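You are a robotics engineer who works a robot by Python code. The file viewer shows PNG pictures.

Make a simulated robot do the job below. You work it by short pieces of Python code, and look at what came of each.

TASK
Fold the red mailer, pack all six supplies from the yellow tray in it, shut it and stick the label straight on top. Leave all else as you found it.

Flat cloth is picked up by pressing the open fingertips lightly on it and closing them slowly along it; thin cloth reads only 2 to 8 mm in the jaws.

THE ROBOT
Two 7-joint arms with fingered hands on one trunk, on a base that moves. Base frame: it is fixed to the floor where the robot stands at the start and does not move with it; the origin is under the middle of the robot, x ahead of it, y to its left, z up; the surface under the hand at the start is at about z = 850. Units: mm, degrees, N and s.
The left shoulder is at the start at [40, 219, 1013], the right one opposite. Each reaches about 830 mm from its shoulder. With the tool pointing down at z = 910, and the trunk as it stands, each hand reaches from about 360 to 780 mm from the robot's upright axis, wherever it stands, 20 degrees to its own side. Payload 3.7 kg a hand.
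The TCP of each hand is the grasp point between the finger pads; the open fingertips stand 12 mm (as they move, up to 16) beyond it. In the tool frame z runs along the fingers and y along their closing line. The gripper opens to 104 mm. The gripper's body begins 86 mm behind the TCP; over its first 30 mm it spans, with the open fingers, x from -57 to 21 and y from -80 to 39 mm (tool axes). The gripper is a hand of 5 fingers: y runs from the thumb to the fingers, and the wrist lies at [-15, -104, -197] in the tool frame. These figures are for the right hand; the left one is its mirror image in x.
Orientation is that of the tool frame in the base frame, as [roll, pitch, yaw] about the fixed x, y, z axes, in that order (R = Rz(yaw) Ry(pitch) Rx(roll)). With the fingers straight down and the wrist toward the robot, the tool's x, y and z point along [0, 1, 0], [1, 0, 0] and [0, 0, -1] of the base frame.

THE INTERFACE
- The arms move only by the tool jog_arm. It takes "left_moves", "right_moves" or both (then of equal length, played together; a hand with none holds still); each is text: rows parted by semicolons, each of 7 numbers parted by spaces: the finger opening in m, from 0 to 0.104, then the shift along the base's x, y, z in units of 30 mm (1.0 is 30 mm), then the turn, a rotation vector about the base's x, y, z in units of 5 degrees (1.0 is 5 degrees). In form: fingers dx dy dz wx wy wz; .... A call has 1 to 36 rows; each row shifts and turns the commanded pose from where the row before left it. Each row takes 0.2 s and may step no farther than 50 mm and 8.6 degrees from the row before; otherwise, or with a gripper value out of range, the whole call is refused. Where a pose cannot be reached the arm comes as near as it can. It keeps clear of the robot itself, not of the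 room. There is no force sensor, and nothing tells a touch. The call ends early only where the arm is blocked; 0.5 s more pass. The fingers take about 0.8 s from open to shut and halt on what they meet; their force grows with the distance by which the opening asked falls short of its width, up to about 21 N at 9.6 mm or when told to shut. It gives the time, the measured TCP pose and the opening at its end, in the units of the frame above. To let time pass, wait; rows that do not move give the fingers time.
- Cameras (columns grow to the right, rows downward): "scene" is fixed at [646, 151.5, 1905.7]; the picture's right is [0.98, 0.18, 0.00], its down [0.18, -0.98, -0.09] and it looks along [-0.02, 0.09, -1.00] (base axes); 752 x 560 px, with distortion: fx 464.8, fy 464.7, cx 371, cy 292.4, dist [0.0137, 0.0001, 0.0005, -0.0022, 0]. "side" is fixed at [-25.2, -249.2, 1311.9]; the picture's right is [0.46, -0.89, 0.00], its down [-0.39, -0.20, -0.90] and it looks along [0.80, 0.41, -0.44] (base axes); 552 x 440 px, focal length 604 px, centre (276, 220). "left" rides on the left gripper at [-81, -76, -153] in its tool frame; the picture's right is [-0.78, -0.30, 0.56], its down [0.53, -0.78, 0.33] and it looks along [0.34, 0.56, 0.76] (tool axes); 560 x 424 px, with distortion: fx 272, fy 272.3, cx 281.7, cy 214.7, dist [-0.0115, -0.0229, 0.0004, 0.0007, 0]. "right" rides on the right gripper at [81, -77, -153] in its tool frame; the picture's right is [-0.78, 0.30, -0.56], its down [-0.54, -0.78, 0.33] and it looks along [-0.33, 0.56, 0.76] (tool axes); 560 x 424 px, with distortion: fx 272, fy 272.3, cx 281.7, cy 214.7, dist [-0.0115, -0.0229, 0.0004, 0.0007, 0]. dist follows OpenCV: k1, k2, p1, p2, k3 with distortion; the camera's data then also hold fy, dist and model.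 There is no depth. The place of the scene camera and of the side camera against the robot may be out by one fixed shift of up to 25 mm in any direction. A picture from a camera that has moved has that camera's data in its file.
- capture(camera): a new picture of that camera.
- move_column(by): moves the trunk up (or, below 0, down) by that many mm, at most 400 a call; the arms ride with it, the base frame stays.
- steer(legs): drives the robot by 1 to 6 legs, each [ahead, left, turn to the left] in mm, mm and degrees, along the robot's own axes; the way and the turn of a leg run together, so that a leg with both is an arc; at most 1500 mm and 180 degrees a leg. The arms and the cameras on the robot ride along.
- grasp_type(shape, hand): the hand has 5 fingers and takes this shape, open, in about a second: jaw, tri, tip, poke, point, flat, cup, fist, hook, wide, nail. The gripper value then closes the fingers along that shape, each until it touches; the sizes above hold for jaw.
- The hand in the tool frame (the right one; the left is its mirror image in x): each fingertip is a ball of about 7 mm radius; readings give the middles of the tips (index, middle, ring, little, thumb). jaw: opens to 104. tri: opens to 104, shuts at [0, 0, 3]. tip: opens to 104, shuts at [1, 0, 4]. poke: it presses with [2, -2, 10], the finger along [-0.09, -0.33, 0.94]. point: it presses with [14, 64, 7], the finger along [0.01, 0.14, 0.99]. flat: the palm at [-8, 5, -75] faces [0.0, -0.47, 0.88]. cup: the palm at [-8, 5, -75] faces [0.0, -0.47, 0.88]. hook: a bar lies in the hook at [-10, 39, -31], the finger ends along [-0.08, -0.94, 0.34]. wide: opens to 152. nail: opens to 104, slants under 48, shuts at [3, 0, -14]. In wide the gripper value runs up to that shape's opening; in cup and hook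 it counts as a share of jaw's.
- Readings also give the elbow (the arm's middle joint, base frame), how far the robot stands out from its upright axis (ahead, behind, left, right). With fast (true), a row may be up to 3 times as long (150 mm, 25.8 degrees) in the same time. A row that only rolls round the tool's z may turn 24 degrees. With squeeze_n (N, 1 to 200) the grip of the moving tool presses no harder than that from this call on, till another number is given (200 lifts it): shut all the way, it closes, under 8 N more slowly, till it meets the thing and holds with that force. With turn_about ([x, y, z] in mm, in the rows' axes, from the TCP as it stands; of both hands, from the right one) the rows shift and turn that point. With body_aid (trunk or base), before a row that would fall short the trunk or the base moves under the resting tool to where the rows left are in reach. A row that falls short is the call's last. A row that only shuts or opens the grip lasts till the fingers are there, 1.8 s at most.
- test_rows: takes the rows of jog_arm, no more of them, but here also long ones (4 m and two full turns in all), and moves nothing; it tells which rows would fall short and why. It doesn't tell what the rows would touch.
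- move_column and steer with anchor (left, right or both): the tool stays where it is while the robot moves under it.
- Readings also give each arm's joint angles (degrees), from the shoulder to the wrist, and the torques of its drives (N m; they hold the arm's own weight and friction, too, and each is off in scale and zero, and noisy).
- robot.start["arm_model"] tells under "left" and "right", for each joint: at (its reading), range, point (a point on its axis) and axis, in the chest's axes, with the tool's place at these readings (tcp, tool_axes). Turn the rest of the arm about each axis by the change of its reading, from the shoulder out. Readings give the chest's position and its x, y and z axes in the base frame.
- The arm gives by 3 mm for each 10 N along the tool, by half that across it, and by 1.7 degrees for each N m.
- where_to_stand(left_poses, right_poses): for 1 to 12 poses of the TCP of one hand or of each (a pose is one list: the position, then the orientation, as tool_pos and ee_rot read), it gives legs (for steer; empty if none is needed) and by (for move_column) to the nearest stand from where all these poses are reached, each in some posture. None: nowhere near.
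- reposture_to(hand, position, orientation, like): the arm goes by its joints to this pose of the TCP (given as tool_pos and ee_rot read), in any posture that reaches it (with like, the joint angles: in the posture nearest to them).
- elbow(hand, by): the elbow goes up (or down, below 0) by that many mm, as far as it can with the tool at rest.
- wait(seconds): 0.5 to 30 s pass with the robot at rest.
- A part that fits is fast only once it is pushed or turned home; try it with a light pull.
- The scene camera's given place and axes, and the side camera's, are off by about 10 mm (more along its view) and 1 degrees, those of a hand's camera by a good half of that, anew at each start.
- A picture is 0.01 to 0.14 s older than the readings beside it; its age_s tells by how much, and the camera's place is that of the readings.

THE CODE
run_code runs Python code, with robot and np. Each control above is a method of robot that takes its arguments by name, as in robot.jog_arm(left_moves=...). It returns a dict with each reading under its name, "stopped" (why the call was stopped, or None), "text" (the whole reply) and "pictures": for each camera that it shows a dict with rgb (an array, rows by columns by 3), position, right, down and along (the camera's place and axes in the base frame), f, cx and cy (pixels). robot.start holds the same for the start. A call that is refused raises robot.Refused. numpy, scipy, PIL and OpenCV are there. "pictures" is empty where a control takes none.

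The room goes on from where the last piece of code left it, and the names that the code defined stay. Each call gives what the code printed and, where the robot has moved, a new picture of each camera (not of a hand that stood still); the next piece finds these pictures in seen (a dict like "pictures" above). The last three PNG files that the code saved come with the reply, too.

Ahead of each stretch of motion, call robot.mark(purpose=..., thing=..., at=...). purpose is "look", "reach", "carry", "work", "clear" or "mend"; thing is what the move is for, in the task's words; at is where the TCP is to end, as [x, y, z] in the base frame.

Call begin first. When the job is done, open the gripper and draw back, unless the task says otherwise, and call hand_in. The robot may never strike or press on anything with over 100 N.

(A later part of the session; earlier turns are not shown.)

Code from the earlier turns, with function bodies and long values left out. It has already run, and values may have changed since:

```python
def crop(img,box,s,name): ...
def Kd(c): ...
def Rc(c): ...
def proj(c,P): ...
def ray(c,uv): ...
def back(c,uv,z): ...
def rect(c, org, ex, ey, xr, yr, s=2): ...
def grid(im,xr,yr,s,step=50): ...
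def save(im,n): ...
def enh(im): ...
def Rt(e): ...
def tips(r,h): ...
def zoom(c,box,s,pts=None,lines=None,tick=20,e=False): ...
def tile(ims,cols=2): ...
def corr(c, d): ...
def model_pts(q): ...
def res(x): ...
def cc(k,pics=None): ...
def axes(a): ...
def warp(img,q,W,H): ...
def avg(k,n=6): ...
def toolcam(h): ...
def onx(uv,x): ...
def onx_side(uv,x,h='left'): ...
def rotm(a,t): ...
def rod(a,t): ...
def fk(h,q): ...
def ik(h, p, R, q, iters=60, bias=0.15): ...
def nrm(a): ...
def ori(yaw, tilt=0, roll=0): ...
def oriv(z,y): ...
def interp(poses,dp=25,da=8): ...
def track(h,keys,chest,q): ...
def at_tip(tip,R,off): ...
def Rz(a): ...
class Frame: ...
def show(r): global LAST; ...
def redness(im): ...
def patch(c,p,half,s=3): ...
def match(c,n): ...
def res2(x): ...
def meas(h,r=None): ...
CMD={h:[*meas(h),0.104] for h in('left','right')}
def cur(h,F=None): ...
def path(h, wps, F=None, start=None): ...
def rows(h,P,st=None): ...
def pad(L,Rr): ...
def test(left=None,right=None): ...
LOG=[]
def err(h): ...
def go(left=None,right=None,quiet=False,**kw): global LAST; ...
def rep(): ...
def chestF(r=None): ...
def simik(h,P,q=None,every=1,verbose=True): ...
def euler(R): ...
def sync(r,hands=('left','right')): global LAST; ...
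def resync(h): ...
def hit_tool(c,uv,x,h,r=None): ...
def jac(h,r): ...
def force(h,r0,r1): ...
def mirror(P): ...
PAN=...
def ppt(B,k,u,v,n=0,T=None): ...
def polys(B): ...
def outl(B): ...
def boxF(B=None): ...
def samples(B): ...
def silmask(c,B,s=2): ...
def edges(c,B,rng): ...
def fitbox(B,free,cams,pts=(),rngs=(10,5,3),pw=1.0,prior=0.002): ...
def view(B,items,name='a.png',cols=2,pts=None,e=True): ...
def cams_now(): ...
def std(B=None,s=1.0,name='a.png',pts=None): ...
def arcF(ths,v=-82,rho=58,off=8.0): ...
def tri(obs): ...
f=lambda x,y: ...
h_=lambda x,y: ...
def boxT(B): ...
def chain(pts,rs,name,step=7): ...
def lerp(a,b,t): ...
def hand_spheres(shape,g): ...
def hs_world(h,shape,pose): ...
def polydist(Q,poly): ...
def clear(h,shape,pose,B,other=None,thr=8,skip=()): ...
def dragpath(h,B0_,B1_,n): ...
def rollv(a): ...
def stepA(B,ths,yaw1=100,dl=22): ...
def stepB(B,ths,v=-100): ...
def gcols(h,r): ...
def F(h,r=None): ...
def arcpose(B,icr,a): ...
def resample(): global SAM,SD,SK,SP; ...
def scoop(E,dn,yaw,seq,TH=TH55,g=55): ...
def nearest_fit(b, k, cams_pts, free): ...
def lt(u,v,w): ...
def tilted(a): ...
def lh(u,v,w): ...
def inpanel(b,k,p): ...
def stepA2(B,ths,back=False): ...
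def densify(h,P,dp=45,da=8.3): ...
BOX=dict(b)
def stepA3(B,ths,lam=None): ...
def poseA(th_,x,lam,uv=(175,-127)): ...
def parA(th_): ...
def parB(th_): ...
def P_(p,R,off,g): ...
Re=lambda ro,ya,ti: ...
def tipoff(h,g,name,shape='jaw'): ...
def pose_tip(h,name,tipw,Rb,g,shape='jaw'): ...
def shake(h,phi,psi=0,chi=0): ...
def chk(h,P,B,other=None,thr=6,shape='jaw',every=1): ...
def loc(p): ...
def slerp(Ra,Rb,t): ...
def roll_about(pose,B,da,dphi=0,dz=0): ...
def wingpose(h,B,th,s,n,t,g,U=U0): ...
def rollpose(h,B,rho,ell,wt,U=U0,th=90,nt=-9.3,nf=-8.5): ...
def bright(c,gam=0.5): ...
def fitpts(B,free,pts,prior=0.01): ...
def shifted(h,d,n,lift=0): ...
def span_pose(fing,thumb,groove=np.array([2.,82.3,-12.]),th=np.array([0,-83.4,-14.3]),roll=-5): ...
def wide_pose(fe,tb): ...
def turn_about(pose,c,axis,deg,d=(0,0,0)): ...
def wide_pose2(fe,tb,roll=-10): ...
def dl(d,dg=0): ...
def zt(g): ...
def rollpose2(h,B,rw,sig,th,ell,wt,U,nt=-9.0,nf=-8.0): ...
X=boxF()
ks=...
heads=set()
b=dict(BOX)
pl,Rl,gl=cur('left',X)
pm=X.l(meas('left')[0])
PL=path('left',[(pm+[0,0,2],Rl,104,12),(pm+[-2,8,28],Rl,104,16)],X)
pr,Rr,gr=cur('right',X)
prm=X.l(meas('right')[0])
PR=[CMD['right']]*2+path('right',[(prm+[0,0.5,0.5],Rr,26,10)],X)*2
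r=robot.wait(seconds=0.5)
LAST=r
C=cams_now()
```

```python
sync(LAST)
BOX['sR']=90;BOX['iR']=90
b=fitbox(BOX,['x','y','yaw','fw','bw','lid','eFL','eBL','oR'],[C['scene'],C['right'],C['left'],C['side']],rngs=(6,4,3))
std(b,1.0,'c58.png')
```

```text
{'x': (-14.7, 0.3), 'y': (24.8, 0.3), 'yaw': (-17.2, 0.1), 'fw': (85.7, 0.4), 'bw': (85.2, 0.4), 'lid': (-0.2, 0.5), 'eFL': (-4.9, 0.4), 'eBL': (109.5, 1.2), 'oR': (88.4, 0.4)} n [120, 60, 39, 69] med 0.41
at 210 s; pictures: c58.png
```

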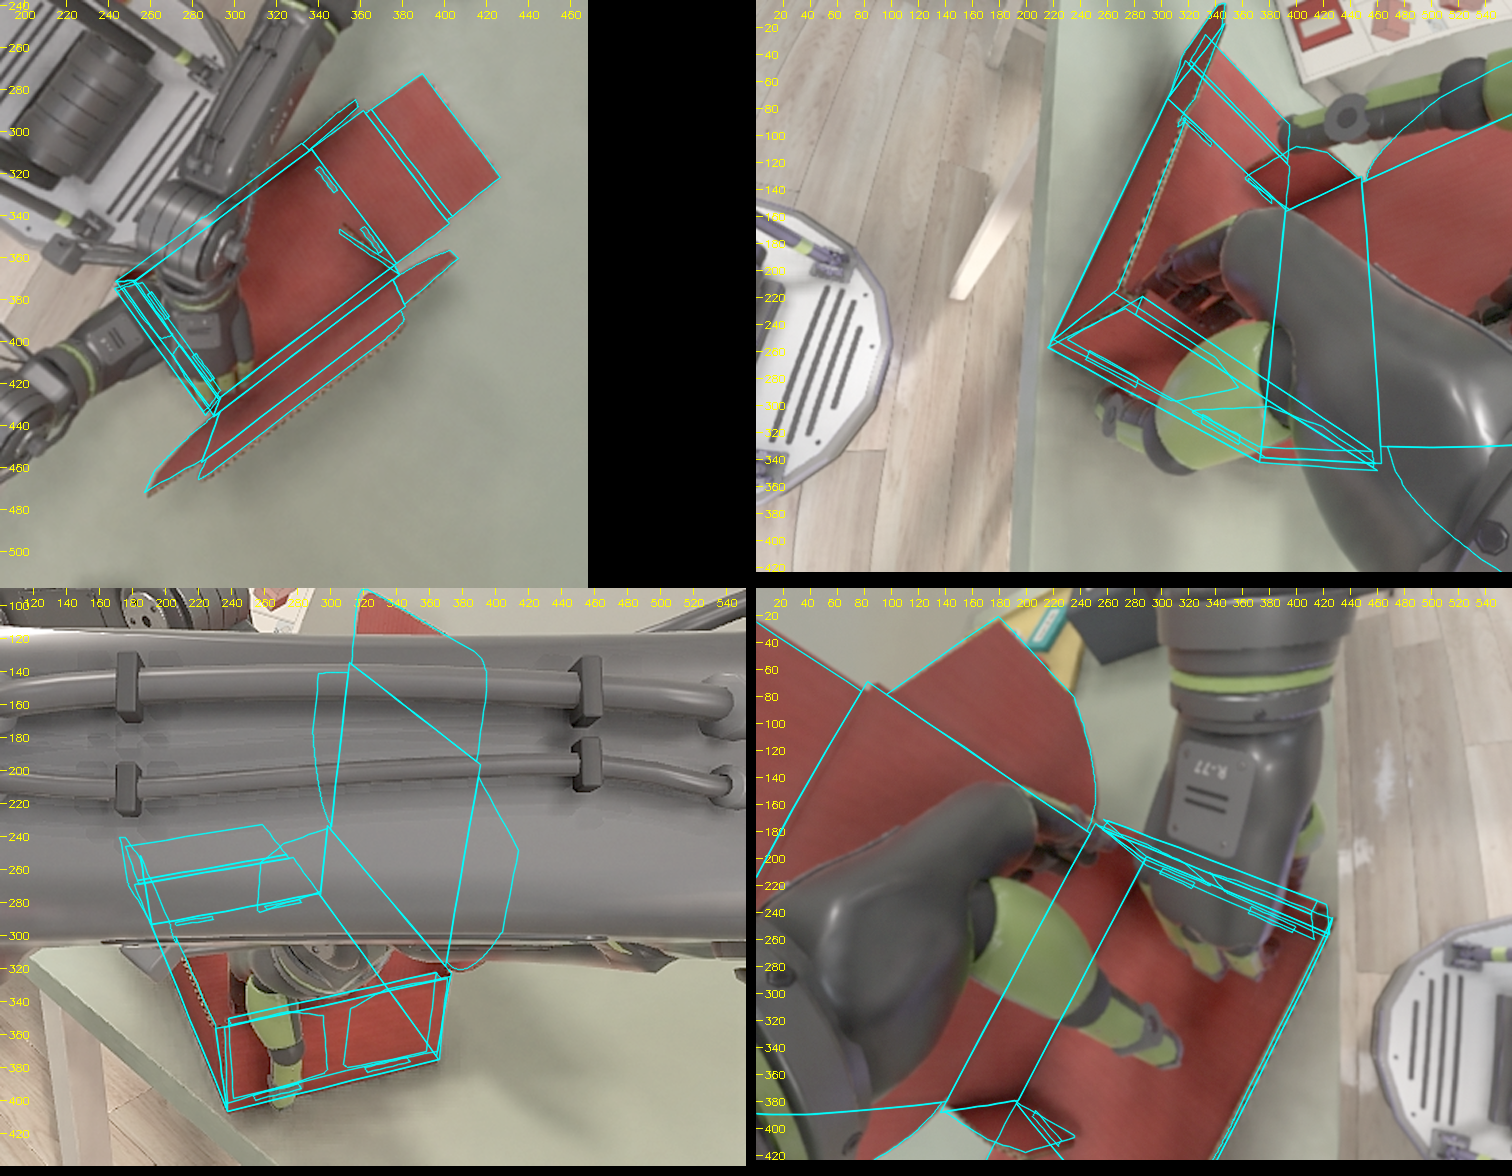

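```python
BOX.update(b); BOX['eBL']=107; X=boxF()
print(cur('right',X)[0], cur('left',X)[0])
# right: open, slide in, press the floor with the fingers (thumb stays outside the wall)
PR=path('right',[((-30,-104,22),ori(90,-2),80,12),((-25,-95,15),ori(90,-3),104,12),((-25,-95,4),ori(90,-3),104,6)],X)
chk('right',PR,BOX,thr=6)
def earpose(e,n=-9,s=55,h=40,yaw=None,tilt=None,g=None):
    b=dict(BOX); b['eFL']=e
    yaw=np.interp(e,[-5,160],[-15,-75]) if yaw is None else yaw
    tilt=np.interp(e,[-5,55,160],[22,35,35]) if tilt is None else tilt
    g=np.interp(e,[-5,160],[60,46]) if g is None else g
    return pose_tip('left','thtip',ppt(b,'eFL',-77.2-h,115.7+s,n),ori(yaw,tilt,-6),g),b
p0,_=earpose(-5,n=-24)
l0=loc(p0); print(l0[0])
PL=path('left',[((-30,40,125),slerp(cur('left',X)[1],l0[1],0.5),80,45),(l0[0]+[0,-8,62],l0[1],60,45),(l0[0],l0[1],60,32)],X)
nA=len(PL); BL=[BOX]*nA
for e in [-5,10,25,40,55,70,85,100,115,130,143,152,158]:
    p,bb=earpose(e); PL.append(p); BL.append(bb)
print(nA,len(PL),len(PR))
chk('left',PL,BL,other=[('right','jaw',q) for q in PR],thr=8)
test(left=PL,right=PR)
o=simik('left',PL,every=3)
```

```text
[ -48.46 -113.42   22.  ] [ -2.43 -63.22 107.9 ]
  right 2 [-28. -99.  18.] {'base': (2, 'midtip'), 'table': (5, 'midtip')}
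  right 3 [-25. -95.  15.] {'base': (-2, 'midtip'), 'oR': (2, 'th0'), 'sR': (3, 'th0'), 'table': (1, 'midtip')}
  right 4 [-25. -95.  10.] {'base': (-7, 'ixtip'), 'oR': (0, 'th0'), 'sR': (0, 'th0'), 'table': (-4, 'midtip')}
  right 5 [-25. -95.   4.] {'base': (-7, 'ringtip'), 'eFR': (4, 'th0'), 'oR': (-2, 'th0'), 'sR': (-2, 'th0'), 'iR': (4, 'th0'), 'table': (-10, 'midtip')}
[-75.81 161.35  55.78]
8 21 6
  left 8 [-61. 163.  57.] {'eFL': (0, 'thtip')}
  left 9 [-49. 162.  60.] {'eFL': (0, 'thtip')}
  left 10 [-37. 158.  62.] {'eFL': (0, 'thtip')}
  left 11 [-26. 151.  65.] {'eFL': (0, 'thtip')}
  left 12 [-17. 140.  67.] {'eFL': (0, 'thtip')}
  left 13 [-11. 127.  67.] {'eFL': (0, 'thtip')}
  left 14 [ -7. 112.  67.] {'eFL': (0, 'thtip')}
  left 15 [-8. 96. 67.] {'eFL': (0, 'thtip')}
  left 16 [-12.  80.  66.] {'eFL': (0, 'thtip')}
  left 17 [-20.  66.  65.] {'eFL': (0, 'thtip')}
  left 18 [-29.  56.  65.] {'eFL': (0, 'thtip')}
  left 19 [-37.  49.  64.] {'eFL': (0, 'thtip')}
  left 20 [-43.  46.  63.] {'eFL': (0, 'thtip')}
21 rows: every row is in reach
left fingertips at the last pose, as now bent (base frame): [[518.0, 70.0, 945.0], [532.0, 61.0, 943.0], [548.0, 55.0, 945.0], [569.0, 59.0, 957.0], [561.0, 156.0, 878.0]]
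right fingertips at the last pose, as now bent (base frame): [[469.0, 13.0, 849.0], [482.0, 2.0, 850.0], [493.0, -9.0, 853.0], [506.0, -17.0, 865.0], [446.0, -21.0, 854.0]]
0 [-34.   1. 114.] [ 65.  33. -74. 117.  57. -66.  32.] 0.0 0.0 [-160.  377.  261.] [-82.  99. 309.]
3 [-35. 113. 123.] [ 54.  60. -67. 131.  47. -48.  37.] 0.0 0.0 [-270.  485.  275.] [-132.  226.  289.]
6 [-40. 198.  87.] [ 35.  78. -63. 129.  26. -22.  51.] 0.0 0.0 [-358.  524.  307.] [-169.  314.  228.]
9 [-13. 194.  60.] [ 41.  73. -72. 119.  31. -11.  41.] 0.0 0.0 [-336.  516.  292.] [-137.  326.  191.]
12 [ 10. 164.  67.] [  66.   67. -100.  105.   20.   15.   52.] 0.0 0.0 [-284.  502.  310.] [-86. 340. 166.]
15 [  6. 119.  67.] [ 63.  58. -92.  96. -14.  29.  81.] 0.0 0.0 [-249.  477.  287.] [-36. 314. 166.]
18 [-26.  87.  65.] [ 58.  52. -84.  92. -28.  44.  88.] 0.0 0.0 [-232.  457.  263.] [-15. 287. 164.]
20 [-42.  82.  63.] [ 56.  51. -81.  91. -32.  49.  90.] 0.0 0.0 [-231.  451.  253.] [-11. 279. 163.]
at 210 s; pictures: scene, side
```

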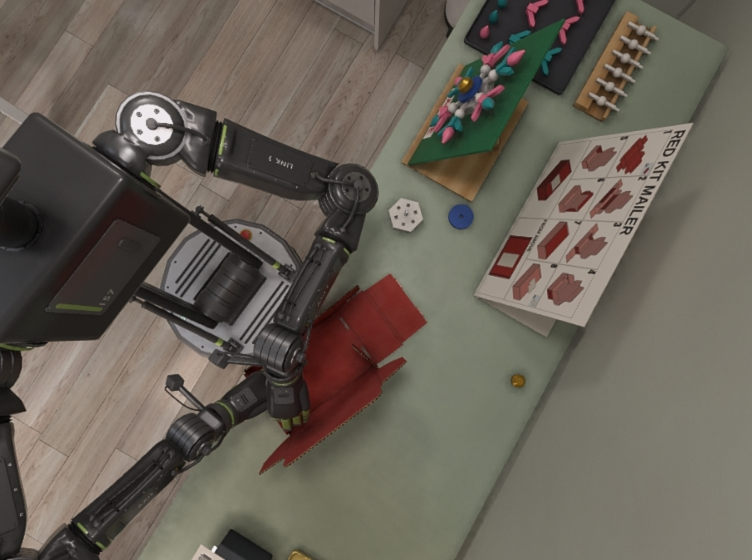

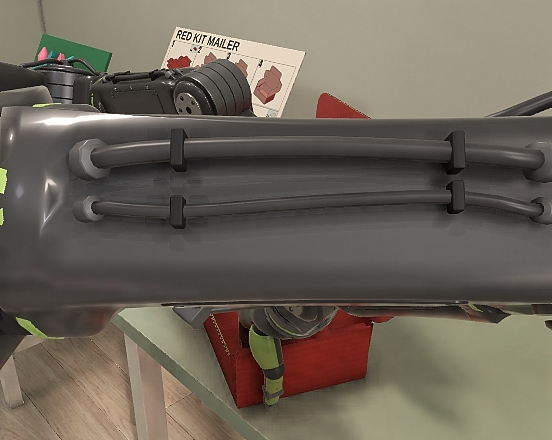

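```python
PR=path('right',[((-32,-106,22),ori(90,-1),80,12),((-25,-100,17),ori(90,-2),104,12),((-25,-100,6),ori(90,-2),104,6)],X)
chk('right',PR[:4],BOX,thr=5)
robot.mark(purpose='reach',thing='front-left ear of the red mailer',at=[float(v) for v in PL[nA-1][0]])
r=go(left=PL[:nA],right=PR)
print(F('right'),F('left'))
C=cams_now()
b=fitbox(BOX,['x','y','yaw','fw','eFL'],[C['scene'],C['right'],C['left'],C['side']],rngs=(6,4,3))
print(inpanel(b,'eFL',tips(LAST,'left')[4]))
std(b,1.0,'c59.png')
```

```text
right 2 [ -25. -100.   17.] {'base': (1, 'midtip'), 'table': (4, 'midtip')}
  right 3 [ -25. -100.   12.] {'base': (-4, 'midtip'), 'table': (-1, 'midtip')}
t 213.0
left tcp [-38.1 204.1  55.9] err [1.2 2.7 0.1] [ 0.  -0.1  0.2] g 61.0 q [ 27.  74. -59. 125.  21. -20.  52.]
right tcp [-64.3 -60.9  13.6] err [3.8 2.4 7.6] [ 1.7 -0.9  0.2] g 94.6 q [  92.   38. -126.  113.   67.  -22.   13.]
[  4.7   6.8 -20.6] [ 2.1 -0.3 -1.1]
{'x': (-12.3, 0.1), 'y': (30.2, 0.2), 'yaw': (-17.6, 0.1), 'fw': (85.1, 0.3), 'eFL': (-4.4, 0.5)} n [152, 116, 60, 97] med 0.4
[-117.2  166.3  -26.5]
at 213 s; pictures: scene, right, left, side, c59.png
```

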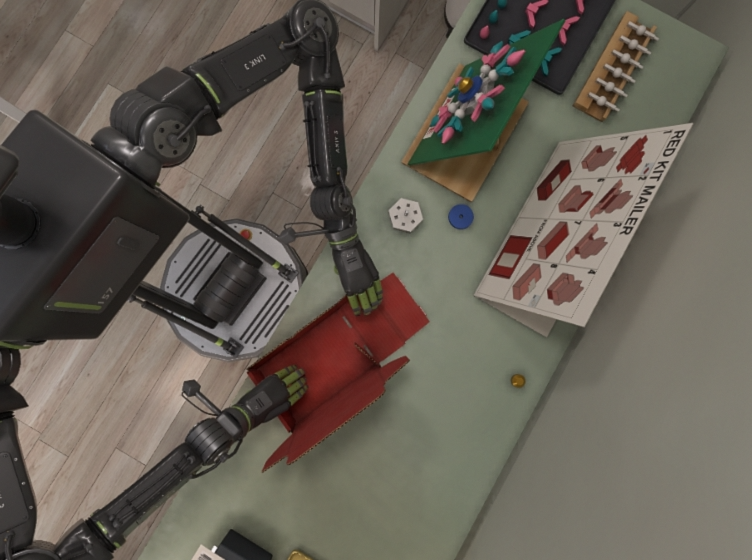

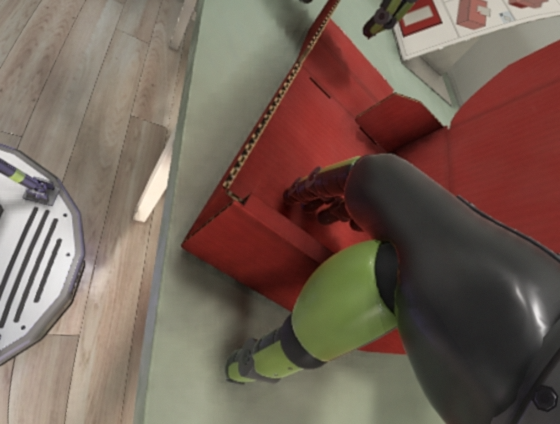

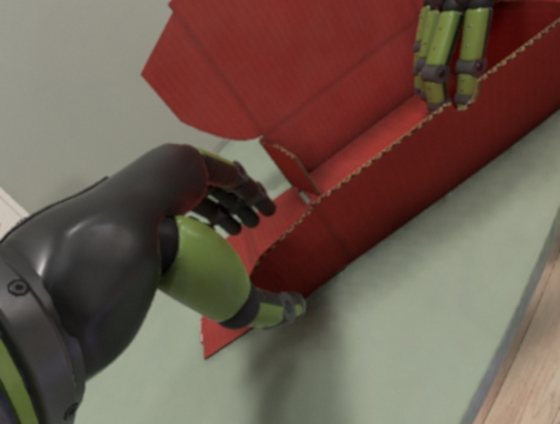

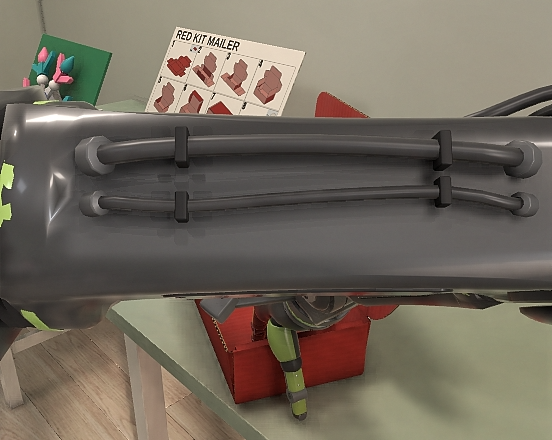

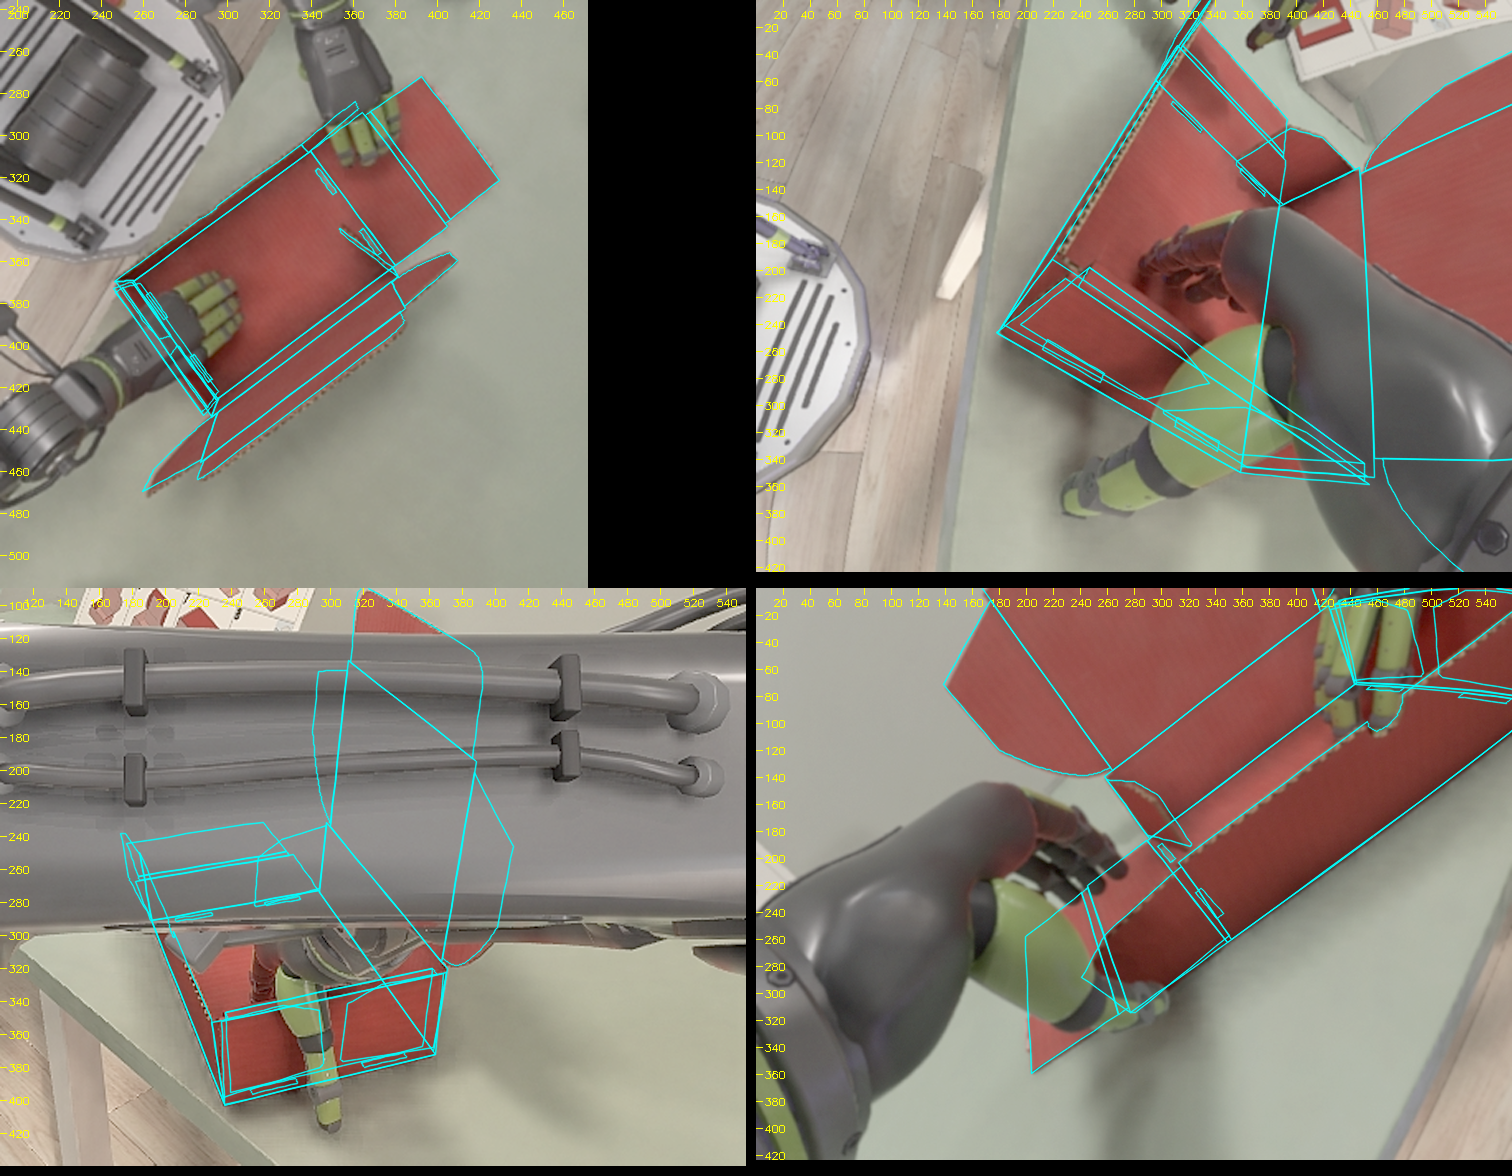

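```python
BOX.update(b); X=boxF(); sync(LAST,('left',))
PL=[];BL=[]
for e in [-5,10,25,40,55,70,85,100,115,130,143,152,158]:
    p,bb=earpose(e); PL.append(p); BL.append(bb)
PL=densify('left',PL); print(len(PL))
robot.mark(purpose='work',thing='front-left ear of the red mailer (fold in)',at=[float(v) for v in PL[-1][0]])
r=go(left=PL)
print(F('right'),F('left'))
C=cams_now()
b=dict(BOX); b['eFL']=157
b=fitbox(b,['x','y','yaw','fw','eFL','eBL'],[C['scene'],C['right'],C['left'],C['side']],rngs=(6,4,3))
print(inpanel(b,'eFL',tips(LAST,'left')[4]))
std(b,1.0,'c60.png')
```

```text
13
t 217.2
left tcp [-40.9  84.1  62.6] err [-1.2 -3.2 -0.9] [ 0.1 -0.1  0. ] g 47.0 q [  89.   45. -129.   91.   12.   46.   58.]
right tcp [-63.8 -61.7  15.4] err [4.4 1.6 9.4] [ 1.9 -1.   0.3] g 94.1 q [  93.   39. -125.  114.   68.  -22.   13.]
[  3.6   2.3 -20.4] [ 0.7 -2.  -0.8]
{'x': (-13.9, 0.1), 'y': (27.1, 0.2), 'yaw': (-17.2, 0.0), 'fw': (83.4, 0.1), 'eFL': (145.9, 3.6), 'eBL': (99.1, 4.2)} n [135, 120, 59, 95] med 0.32
[-116.1  171.1    0.6]
at 218 s; pictures: scene, left, side, c60.png
```

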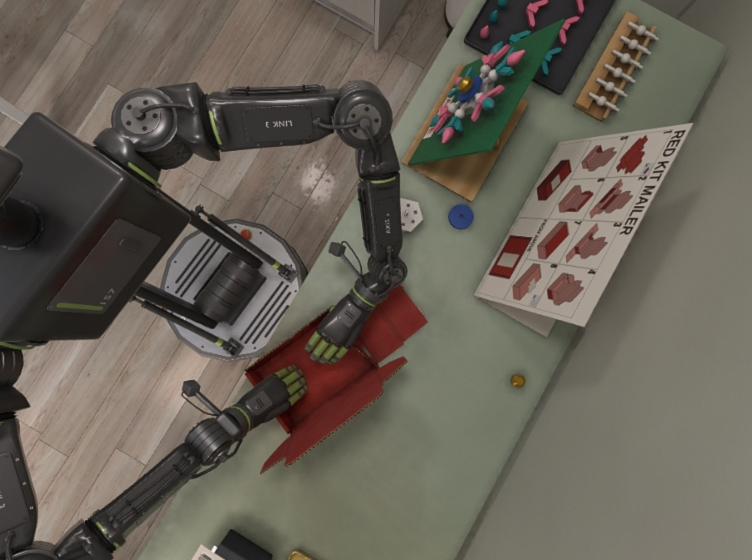

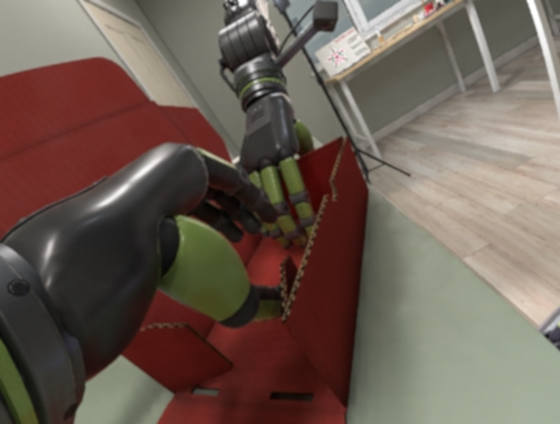

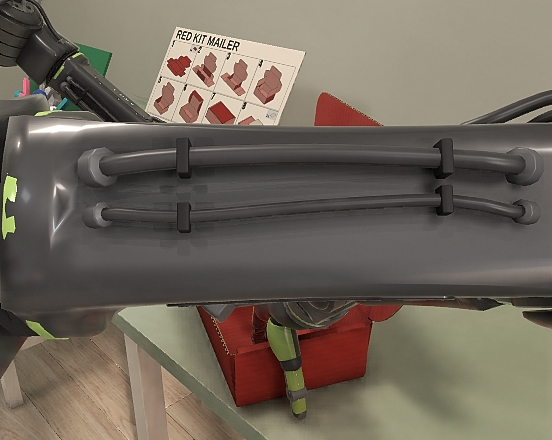

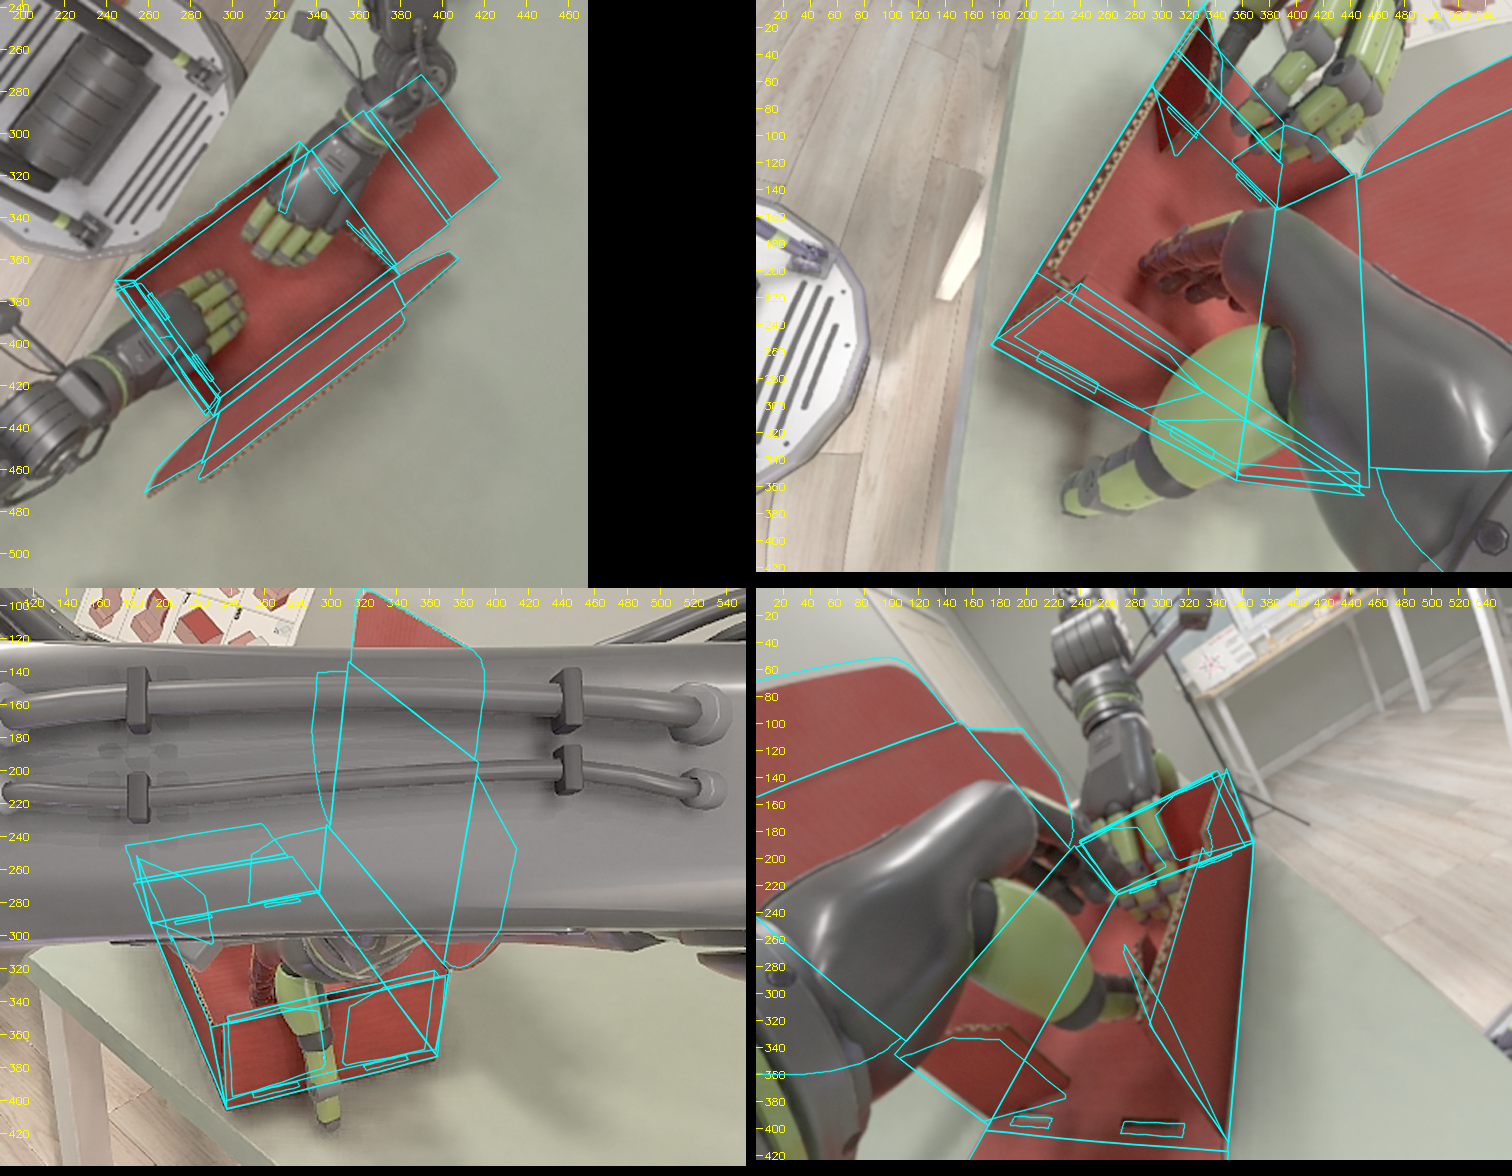

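```python
b['eFL']=157;b['eBL']=107
view(b,[(C['right'],(260,0,400,140),6.5),(C['left'],(90,180,380,424),3.7)],'c61.png',cols=2)
view(None,[(C['right'],(260,0,400,140),6.5),(C['left'],(90,180,380,424),3.7)],'c61b.png',cols=2)
```

```text
at 218 s; pictures: none, as the robot has not moved
```

View c61.png

```text
The path c61.png is not an absolute path, it should start with `/`. Maybe you meant /c61.png?
```

```python
import os
print(os.getcwd(), [f for f in os.listdir('.') if f.startswith('c6')])
view(b,[(C['right'],(260,0,400,140),6.4),(C['left'],(90,180,380,424),3.6)],'c62.png',cols=2)
view(None,[(C['right'],(260,0,400,140),6.4),(C['left'],(90,180,380,424),3.6)],'c62b.png',cols=2)
```

```text
/workdir/runs/start0 ['c60.png', 'c61b.png', 'c6.png', 'c61.png']
at 218 s; pictures: none, as the robot has not moved
```

View /workdir/runs/start0/c62.png

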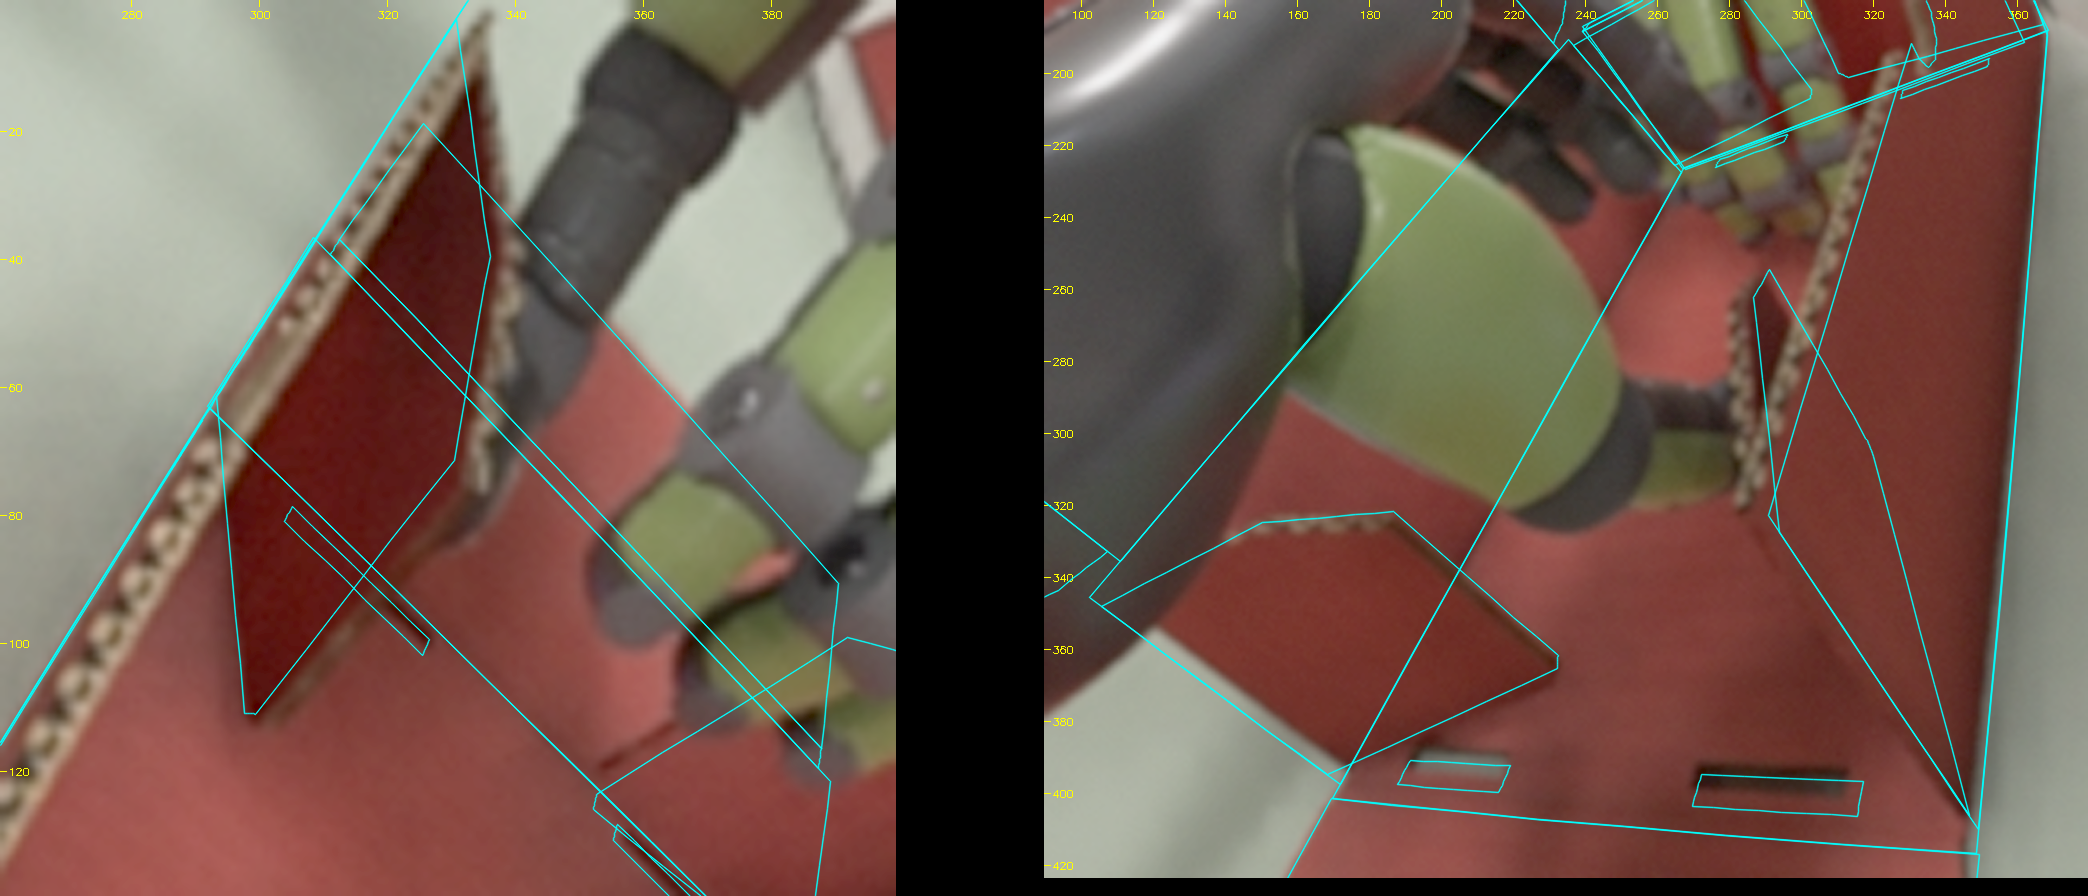

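View /workdir/runs/start0/c62b.png

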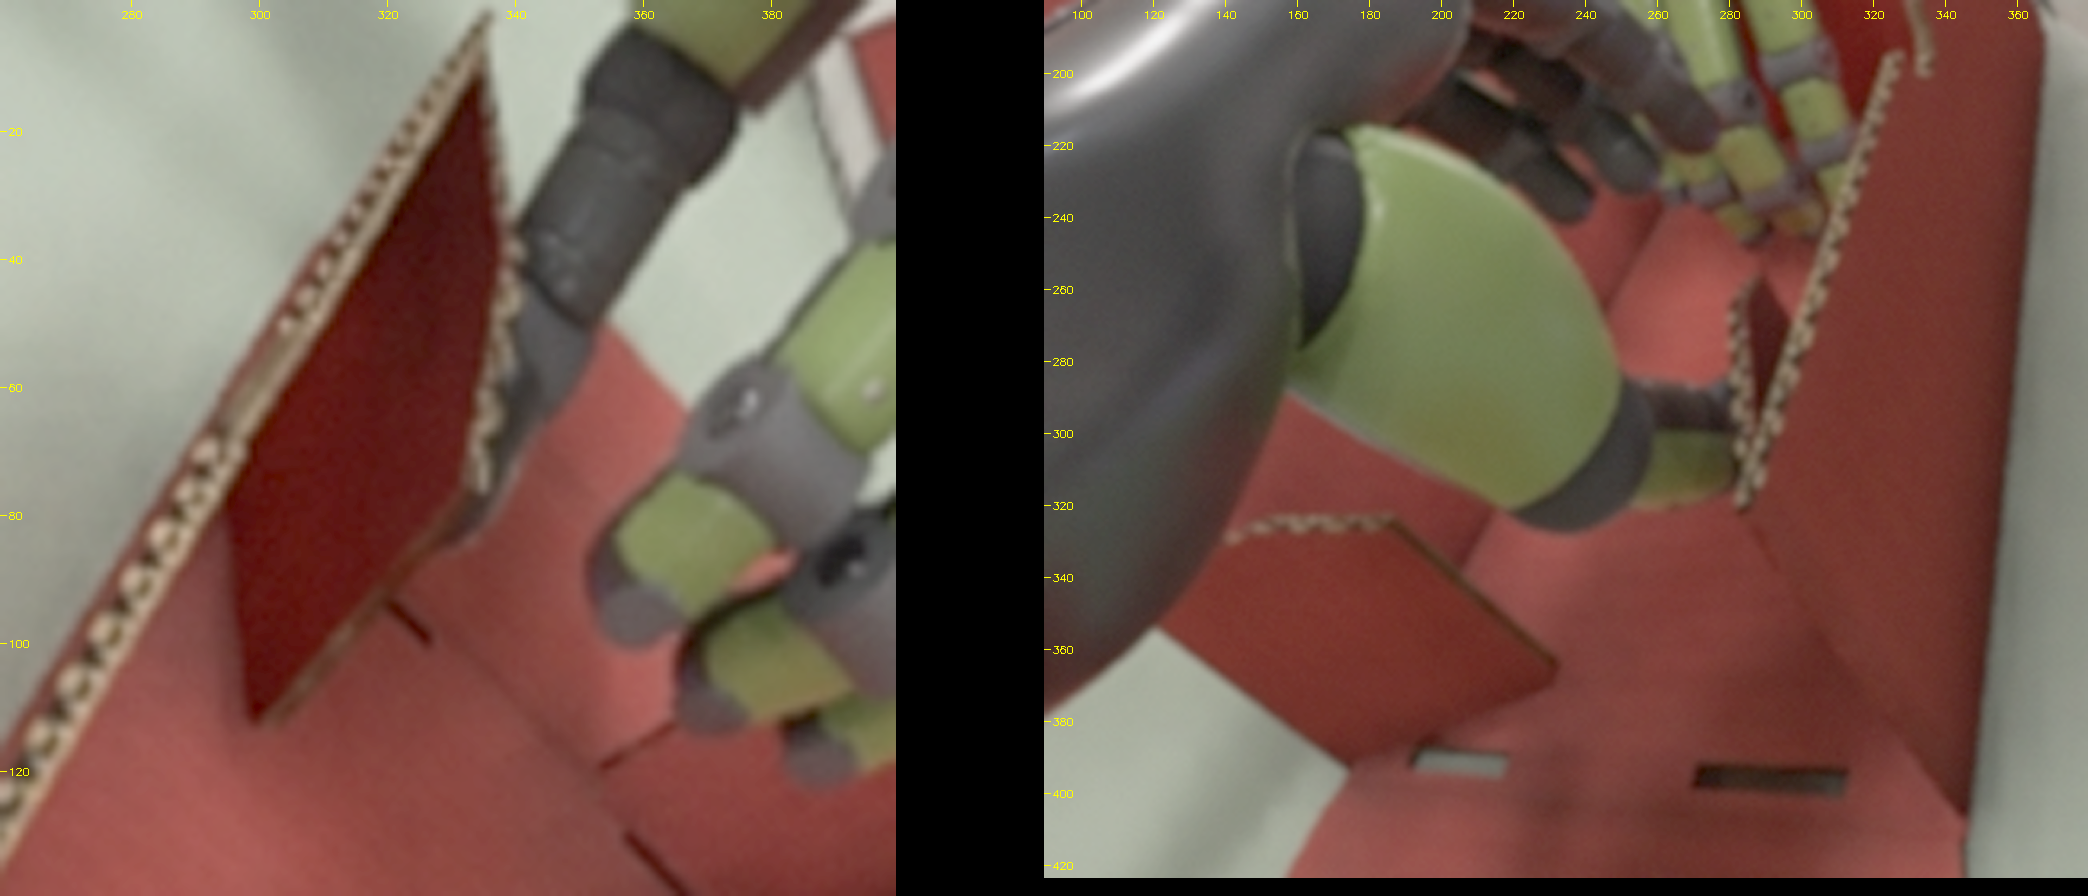

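```python
BOX.update(b); BOX['fw']=85.5; BOX['eFL']=158; BOX['eBL']=106; BOX['y']=26; X=boxF(); sync(LAST,('left',))
t0=X.l(tips(LAST,'left')[4]); print('thumb',t0, X.l(CMD['left'][0]+CMD['left'][1]@tipoff('left',46,'thtip')))
R0b=cur('left',X)[1]; R1b=rollv(20)@ori(-92,8)
def bear(e,n,s=52,h=45,g=66):
    bb=dict(BOX); bb['eBL']=e; bb['eFL']=88
    return pose_tip('left','thtip',ppt(bb,'eBL',77.2+h,115.7+s,n),R1b,g),bb
PL=[];BL=[]
for tp,f,g,e in [((-36,70,41),0.1,48,146),((-24,71,42),0.25,52,134),((-12,72,43),0.45,56,88),((2,73,44),0.7,60,88),((18,75,45),0.95,64,88)]:
    PL.append(pose_tip('left','thtip',X.w(tp),slerp(R0b,R1b,f),g)); bb=dict(BOX); bb['eFL']=e; BL.append(bb)
for e,n in [(106,14),(100,9),(92,9),(85,9),(85,20)]:
    p,bb=bear(e,n); PL.append(p); BL.append(bb); print(X.l(ppt(bb,'eBL',77.2+45,115.7+52,n)))
chk('left',PL,BL,other=('right','jaw',(*meas('right'),0.1)),thr=12)
print(len(densify('left',PL))); test(left=densify('left',PL))
```

```text
thumb [-51.67  70.58  43.63] [-51.14  69.51  42.96]
[35.03 87.91 50.22]
[31.52 97.81 50.52]
[ 29.52 104.89  50.69]
[ 28.59 111.27  50.77]
[ 27.63 100.31  50.85]
  left 0 [-29.  46.  60.] {'eFL': (2, 'thtip')}
  left 1 [-18.  44.  61.] {'eFL': (-2, 'thtip')}
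  left 3 [ 2. 38. 57.] {'eBL': (10, 'th2')}
  left 4 [15. 36. 53.] {'eBL': (4, 'th2')}
  left 5 [31. 48. 58.] {'eBL': (-4, 'th2')}
  left 6 [27. 58. 58.] {'eBL': (-7, 'th2')}
  left 7 [25. 65. 58.] {'eBL': (-6, 'th2')}
  left 8 [24. 72. 58.] {'eBL': (-5, 'th2')}
  left 9 [23. 61. 58.] {'eBL': (4, 'th2')}
12
12 rows: every row is in reach
left fingertips at the last pose, as now bent (base frame): [[577.0, 61.0, 907.0], [589.0, 50.0, 913.0], [598.0, 40.0, 922.0], [605.0, 32.0, 939.0], [626.0, 99.0, 902.0]]
at 220 s; pictures: scene, side
```

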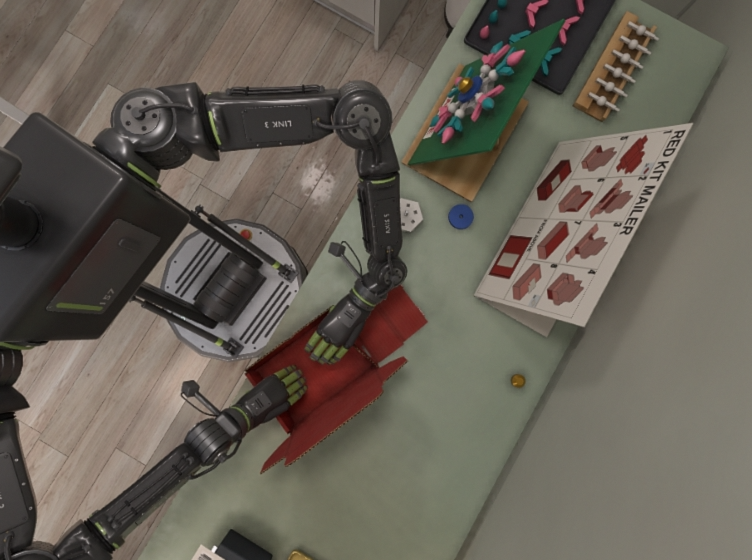

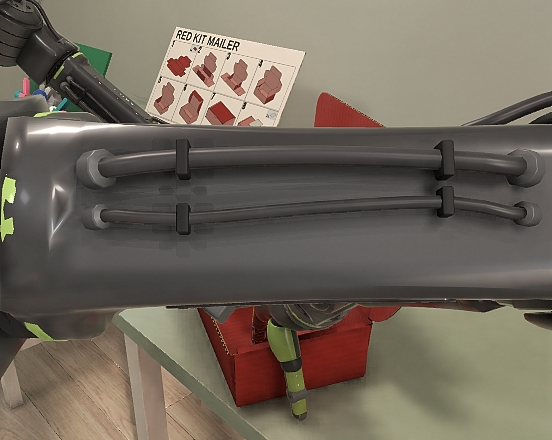

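```python
R1b=rollv(20)@ori(-92,0)
def dist_to(h,pose,B,k,shape='jaw'):
    Q,r_,nm=hs_world(h,shape,pose);R,t=boxT(B)[k];d=polydist((Q-t)@R,PAN[k][1])-r_;i=int(np.argmin(d));return d[i],nm[i]
def bear2(e,gap=0):
    n=9+gap
    for _ in range(4):
        p,bb=bear(e,n,s=52,h=46,g=72); d,nm=dist_to('left',p,bb,'eBL'); n+=gap-d
    print(e,round(n,1),nm); return p,bb
PL=[];BL=[]
for tp,f,g,e in [((-38,70,42),0.1,48,146),((-25,70,43),0.25,54,136),((-12,71,44),0.45,60,88),((2,72,46),0.7,66,88),((20,75,48),0.95,72,88)]:
    PL.append(pose_tip('left','thtip',X.w(tp),slerp(R0b,R1b,f),g)); bb=dict(BOX); bb['eFL']=e; BL.append(bb)
for e,gap in [(106,2),(97,0),(89,0),(85,0)]:
    p,bb=bear2(e,gap); PL.append(p); BL.append(bb)
PL.append(PL[-1]); BL.append(BL[-1])
l=loc(PL[-1])
up=path('left',[(l[0]+[-2,-10,8],l[1],72,15),(l[0]+[-15,-10,55],l[1],72,30)],X,start=l)
PL+=up; BL+=[BL[-1]]*len(up)
chk('left',PL,BL,other=('right','jaw',(*meas('right'),0.1)),thr=10)
PL=densify('left',PL); t=test(left=PL)
if 'every row' in t:
    robot.mark(purpose='work',thing='back-left ear of the red mailer (set it square)',at=[float(v) for v in PL[-1][0]])
    r=go(left=PL)
    C=cams_now()
    b=dict(BOX); b['eFL']=88; b['eBL']=90
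    b=fitbox(b,['x','y','yaw','fw','bw','eFL','eBL'],[C['scene'],C['right'],C['left'],C['side']],rngs=(6,4,3))
    std(b,1.0,'c63.png')
```

```text
106 15.8 th2
97 12.2 th2
89 10.9 th2
85 10.4 th2
  left 0 [-31.  46.  61.] {'eFL': (0, 'thtip')}
  left 1 [-19.  41.  61.] {'eFL': (-1, 'thtip')}
  left 4 [18. 32. 52.] {'eBL': (9, 'th2'), 'other': (9, 'mid1')}
  left 5 [33. 43. 53.] {'lid': (9, 'littip'), 'eBL': (2, 'th2')}
  left 6 [29. 54. 54.] {'eBL': (0, 'th2')}
  left 7 [27. 62. 54.] {'eBL': (0, 'th2')}
  left 8 [26. 66. 54.] {'eBL': (0, 'th2')}
  left 9 [26. 66. 54.] {'eBL': (0, 'th2')}
16 rows: every row is in reach
left fingertips at the last pose, as now bent (base frame): [[567.0, 66.0, 954.0], [578.0, 54.0, 959.0], [587.0, 44.0, 968.0], [593.0, 35.0, 985.0], [613.0, 105.0, 957.0]]
t 225.9
left tcp [ 12.9  77.9 109.9] err [-0.6  1.3  1. ] [-0.1  0.4  0.1] g 72.3 q [ 117.   30. -142.  102.  -14.   24.   71.]
right tcp [-65.2 -62.6  14.2] err [3.  0.7 8.2] [ 1.8 -0.9  0.3] g 94.7 q [  93.   39. -126.  114.   68.  -22.   13.]
{'x': (-14.0, 0.1), 'y': (27.5, 0.3), 'yaw': (-17.3, 0.1), 'fw': (85.7, 0.3), 'bw': (84.9, 0.1), 'eFL': (89.1, 2.0), 'eBL': (85.7, 1.2)} n [156, 85, 60, 98] med 0.41
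at 226 s; pictures: scene, left, side, c63.png
```

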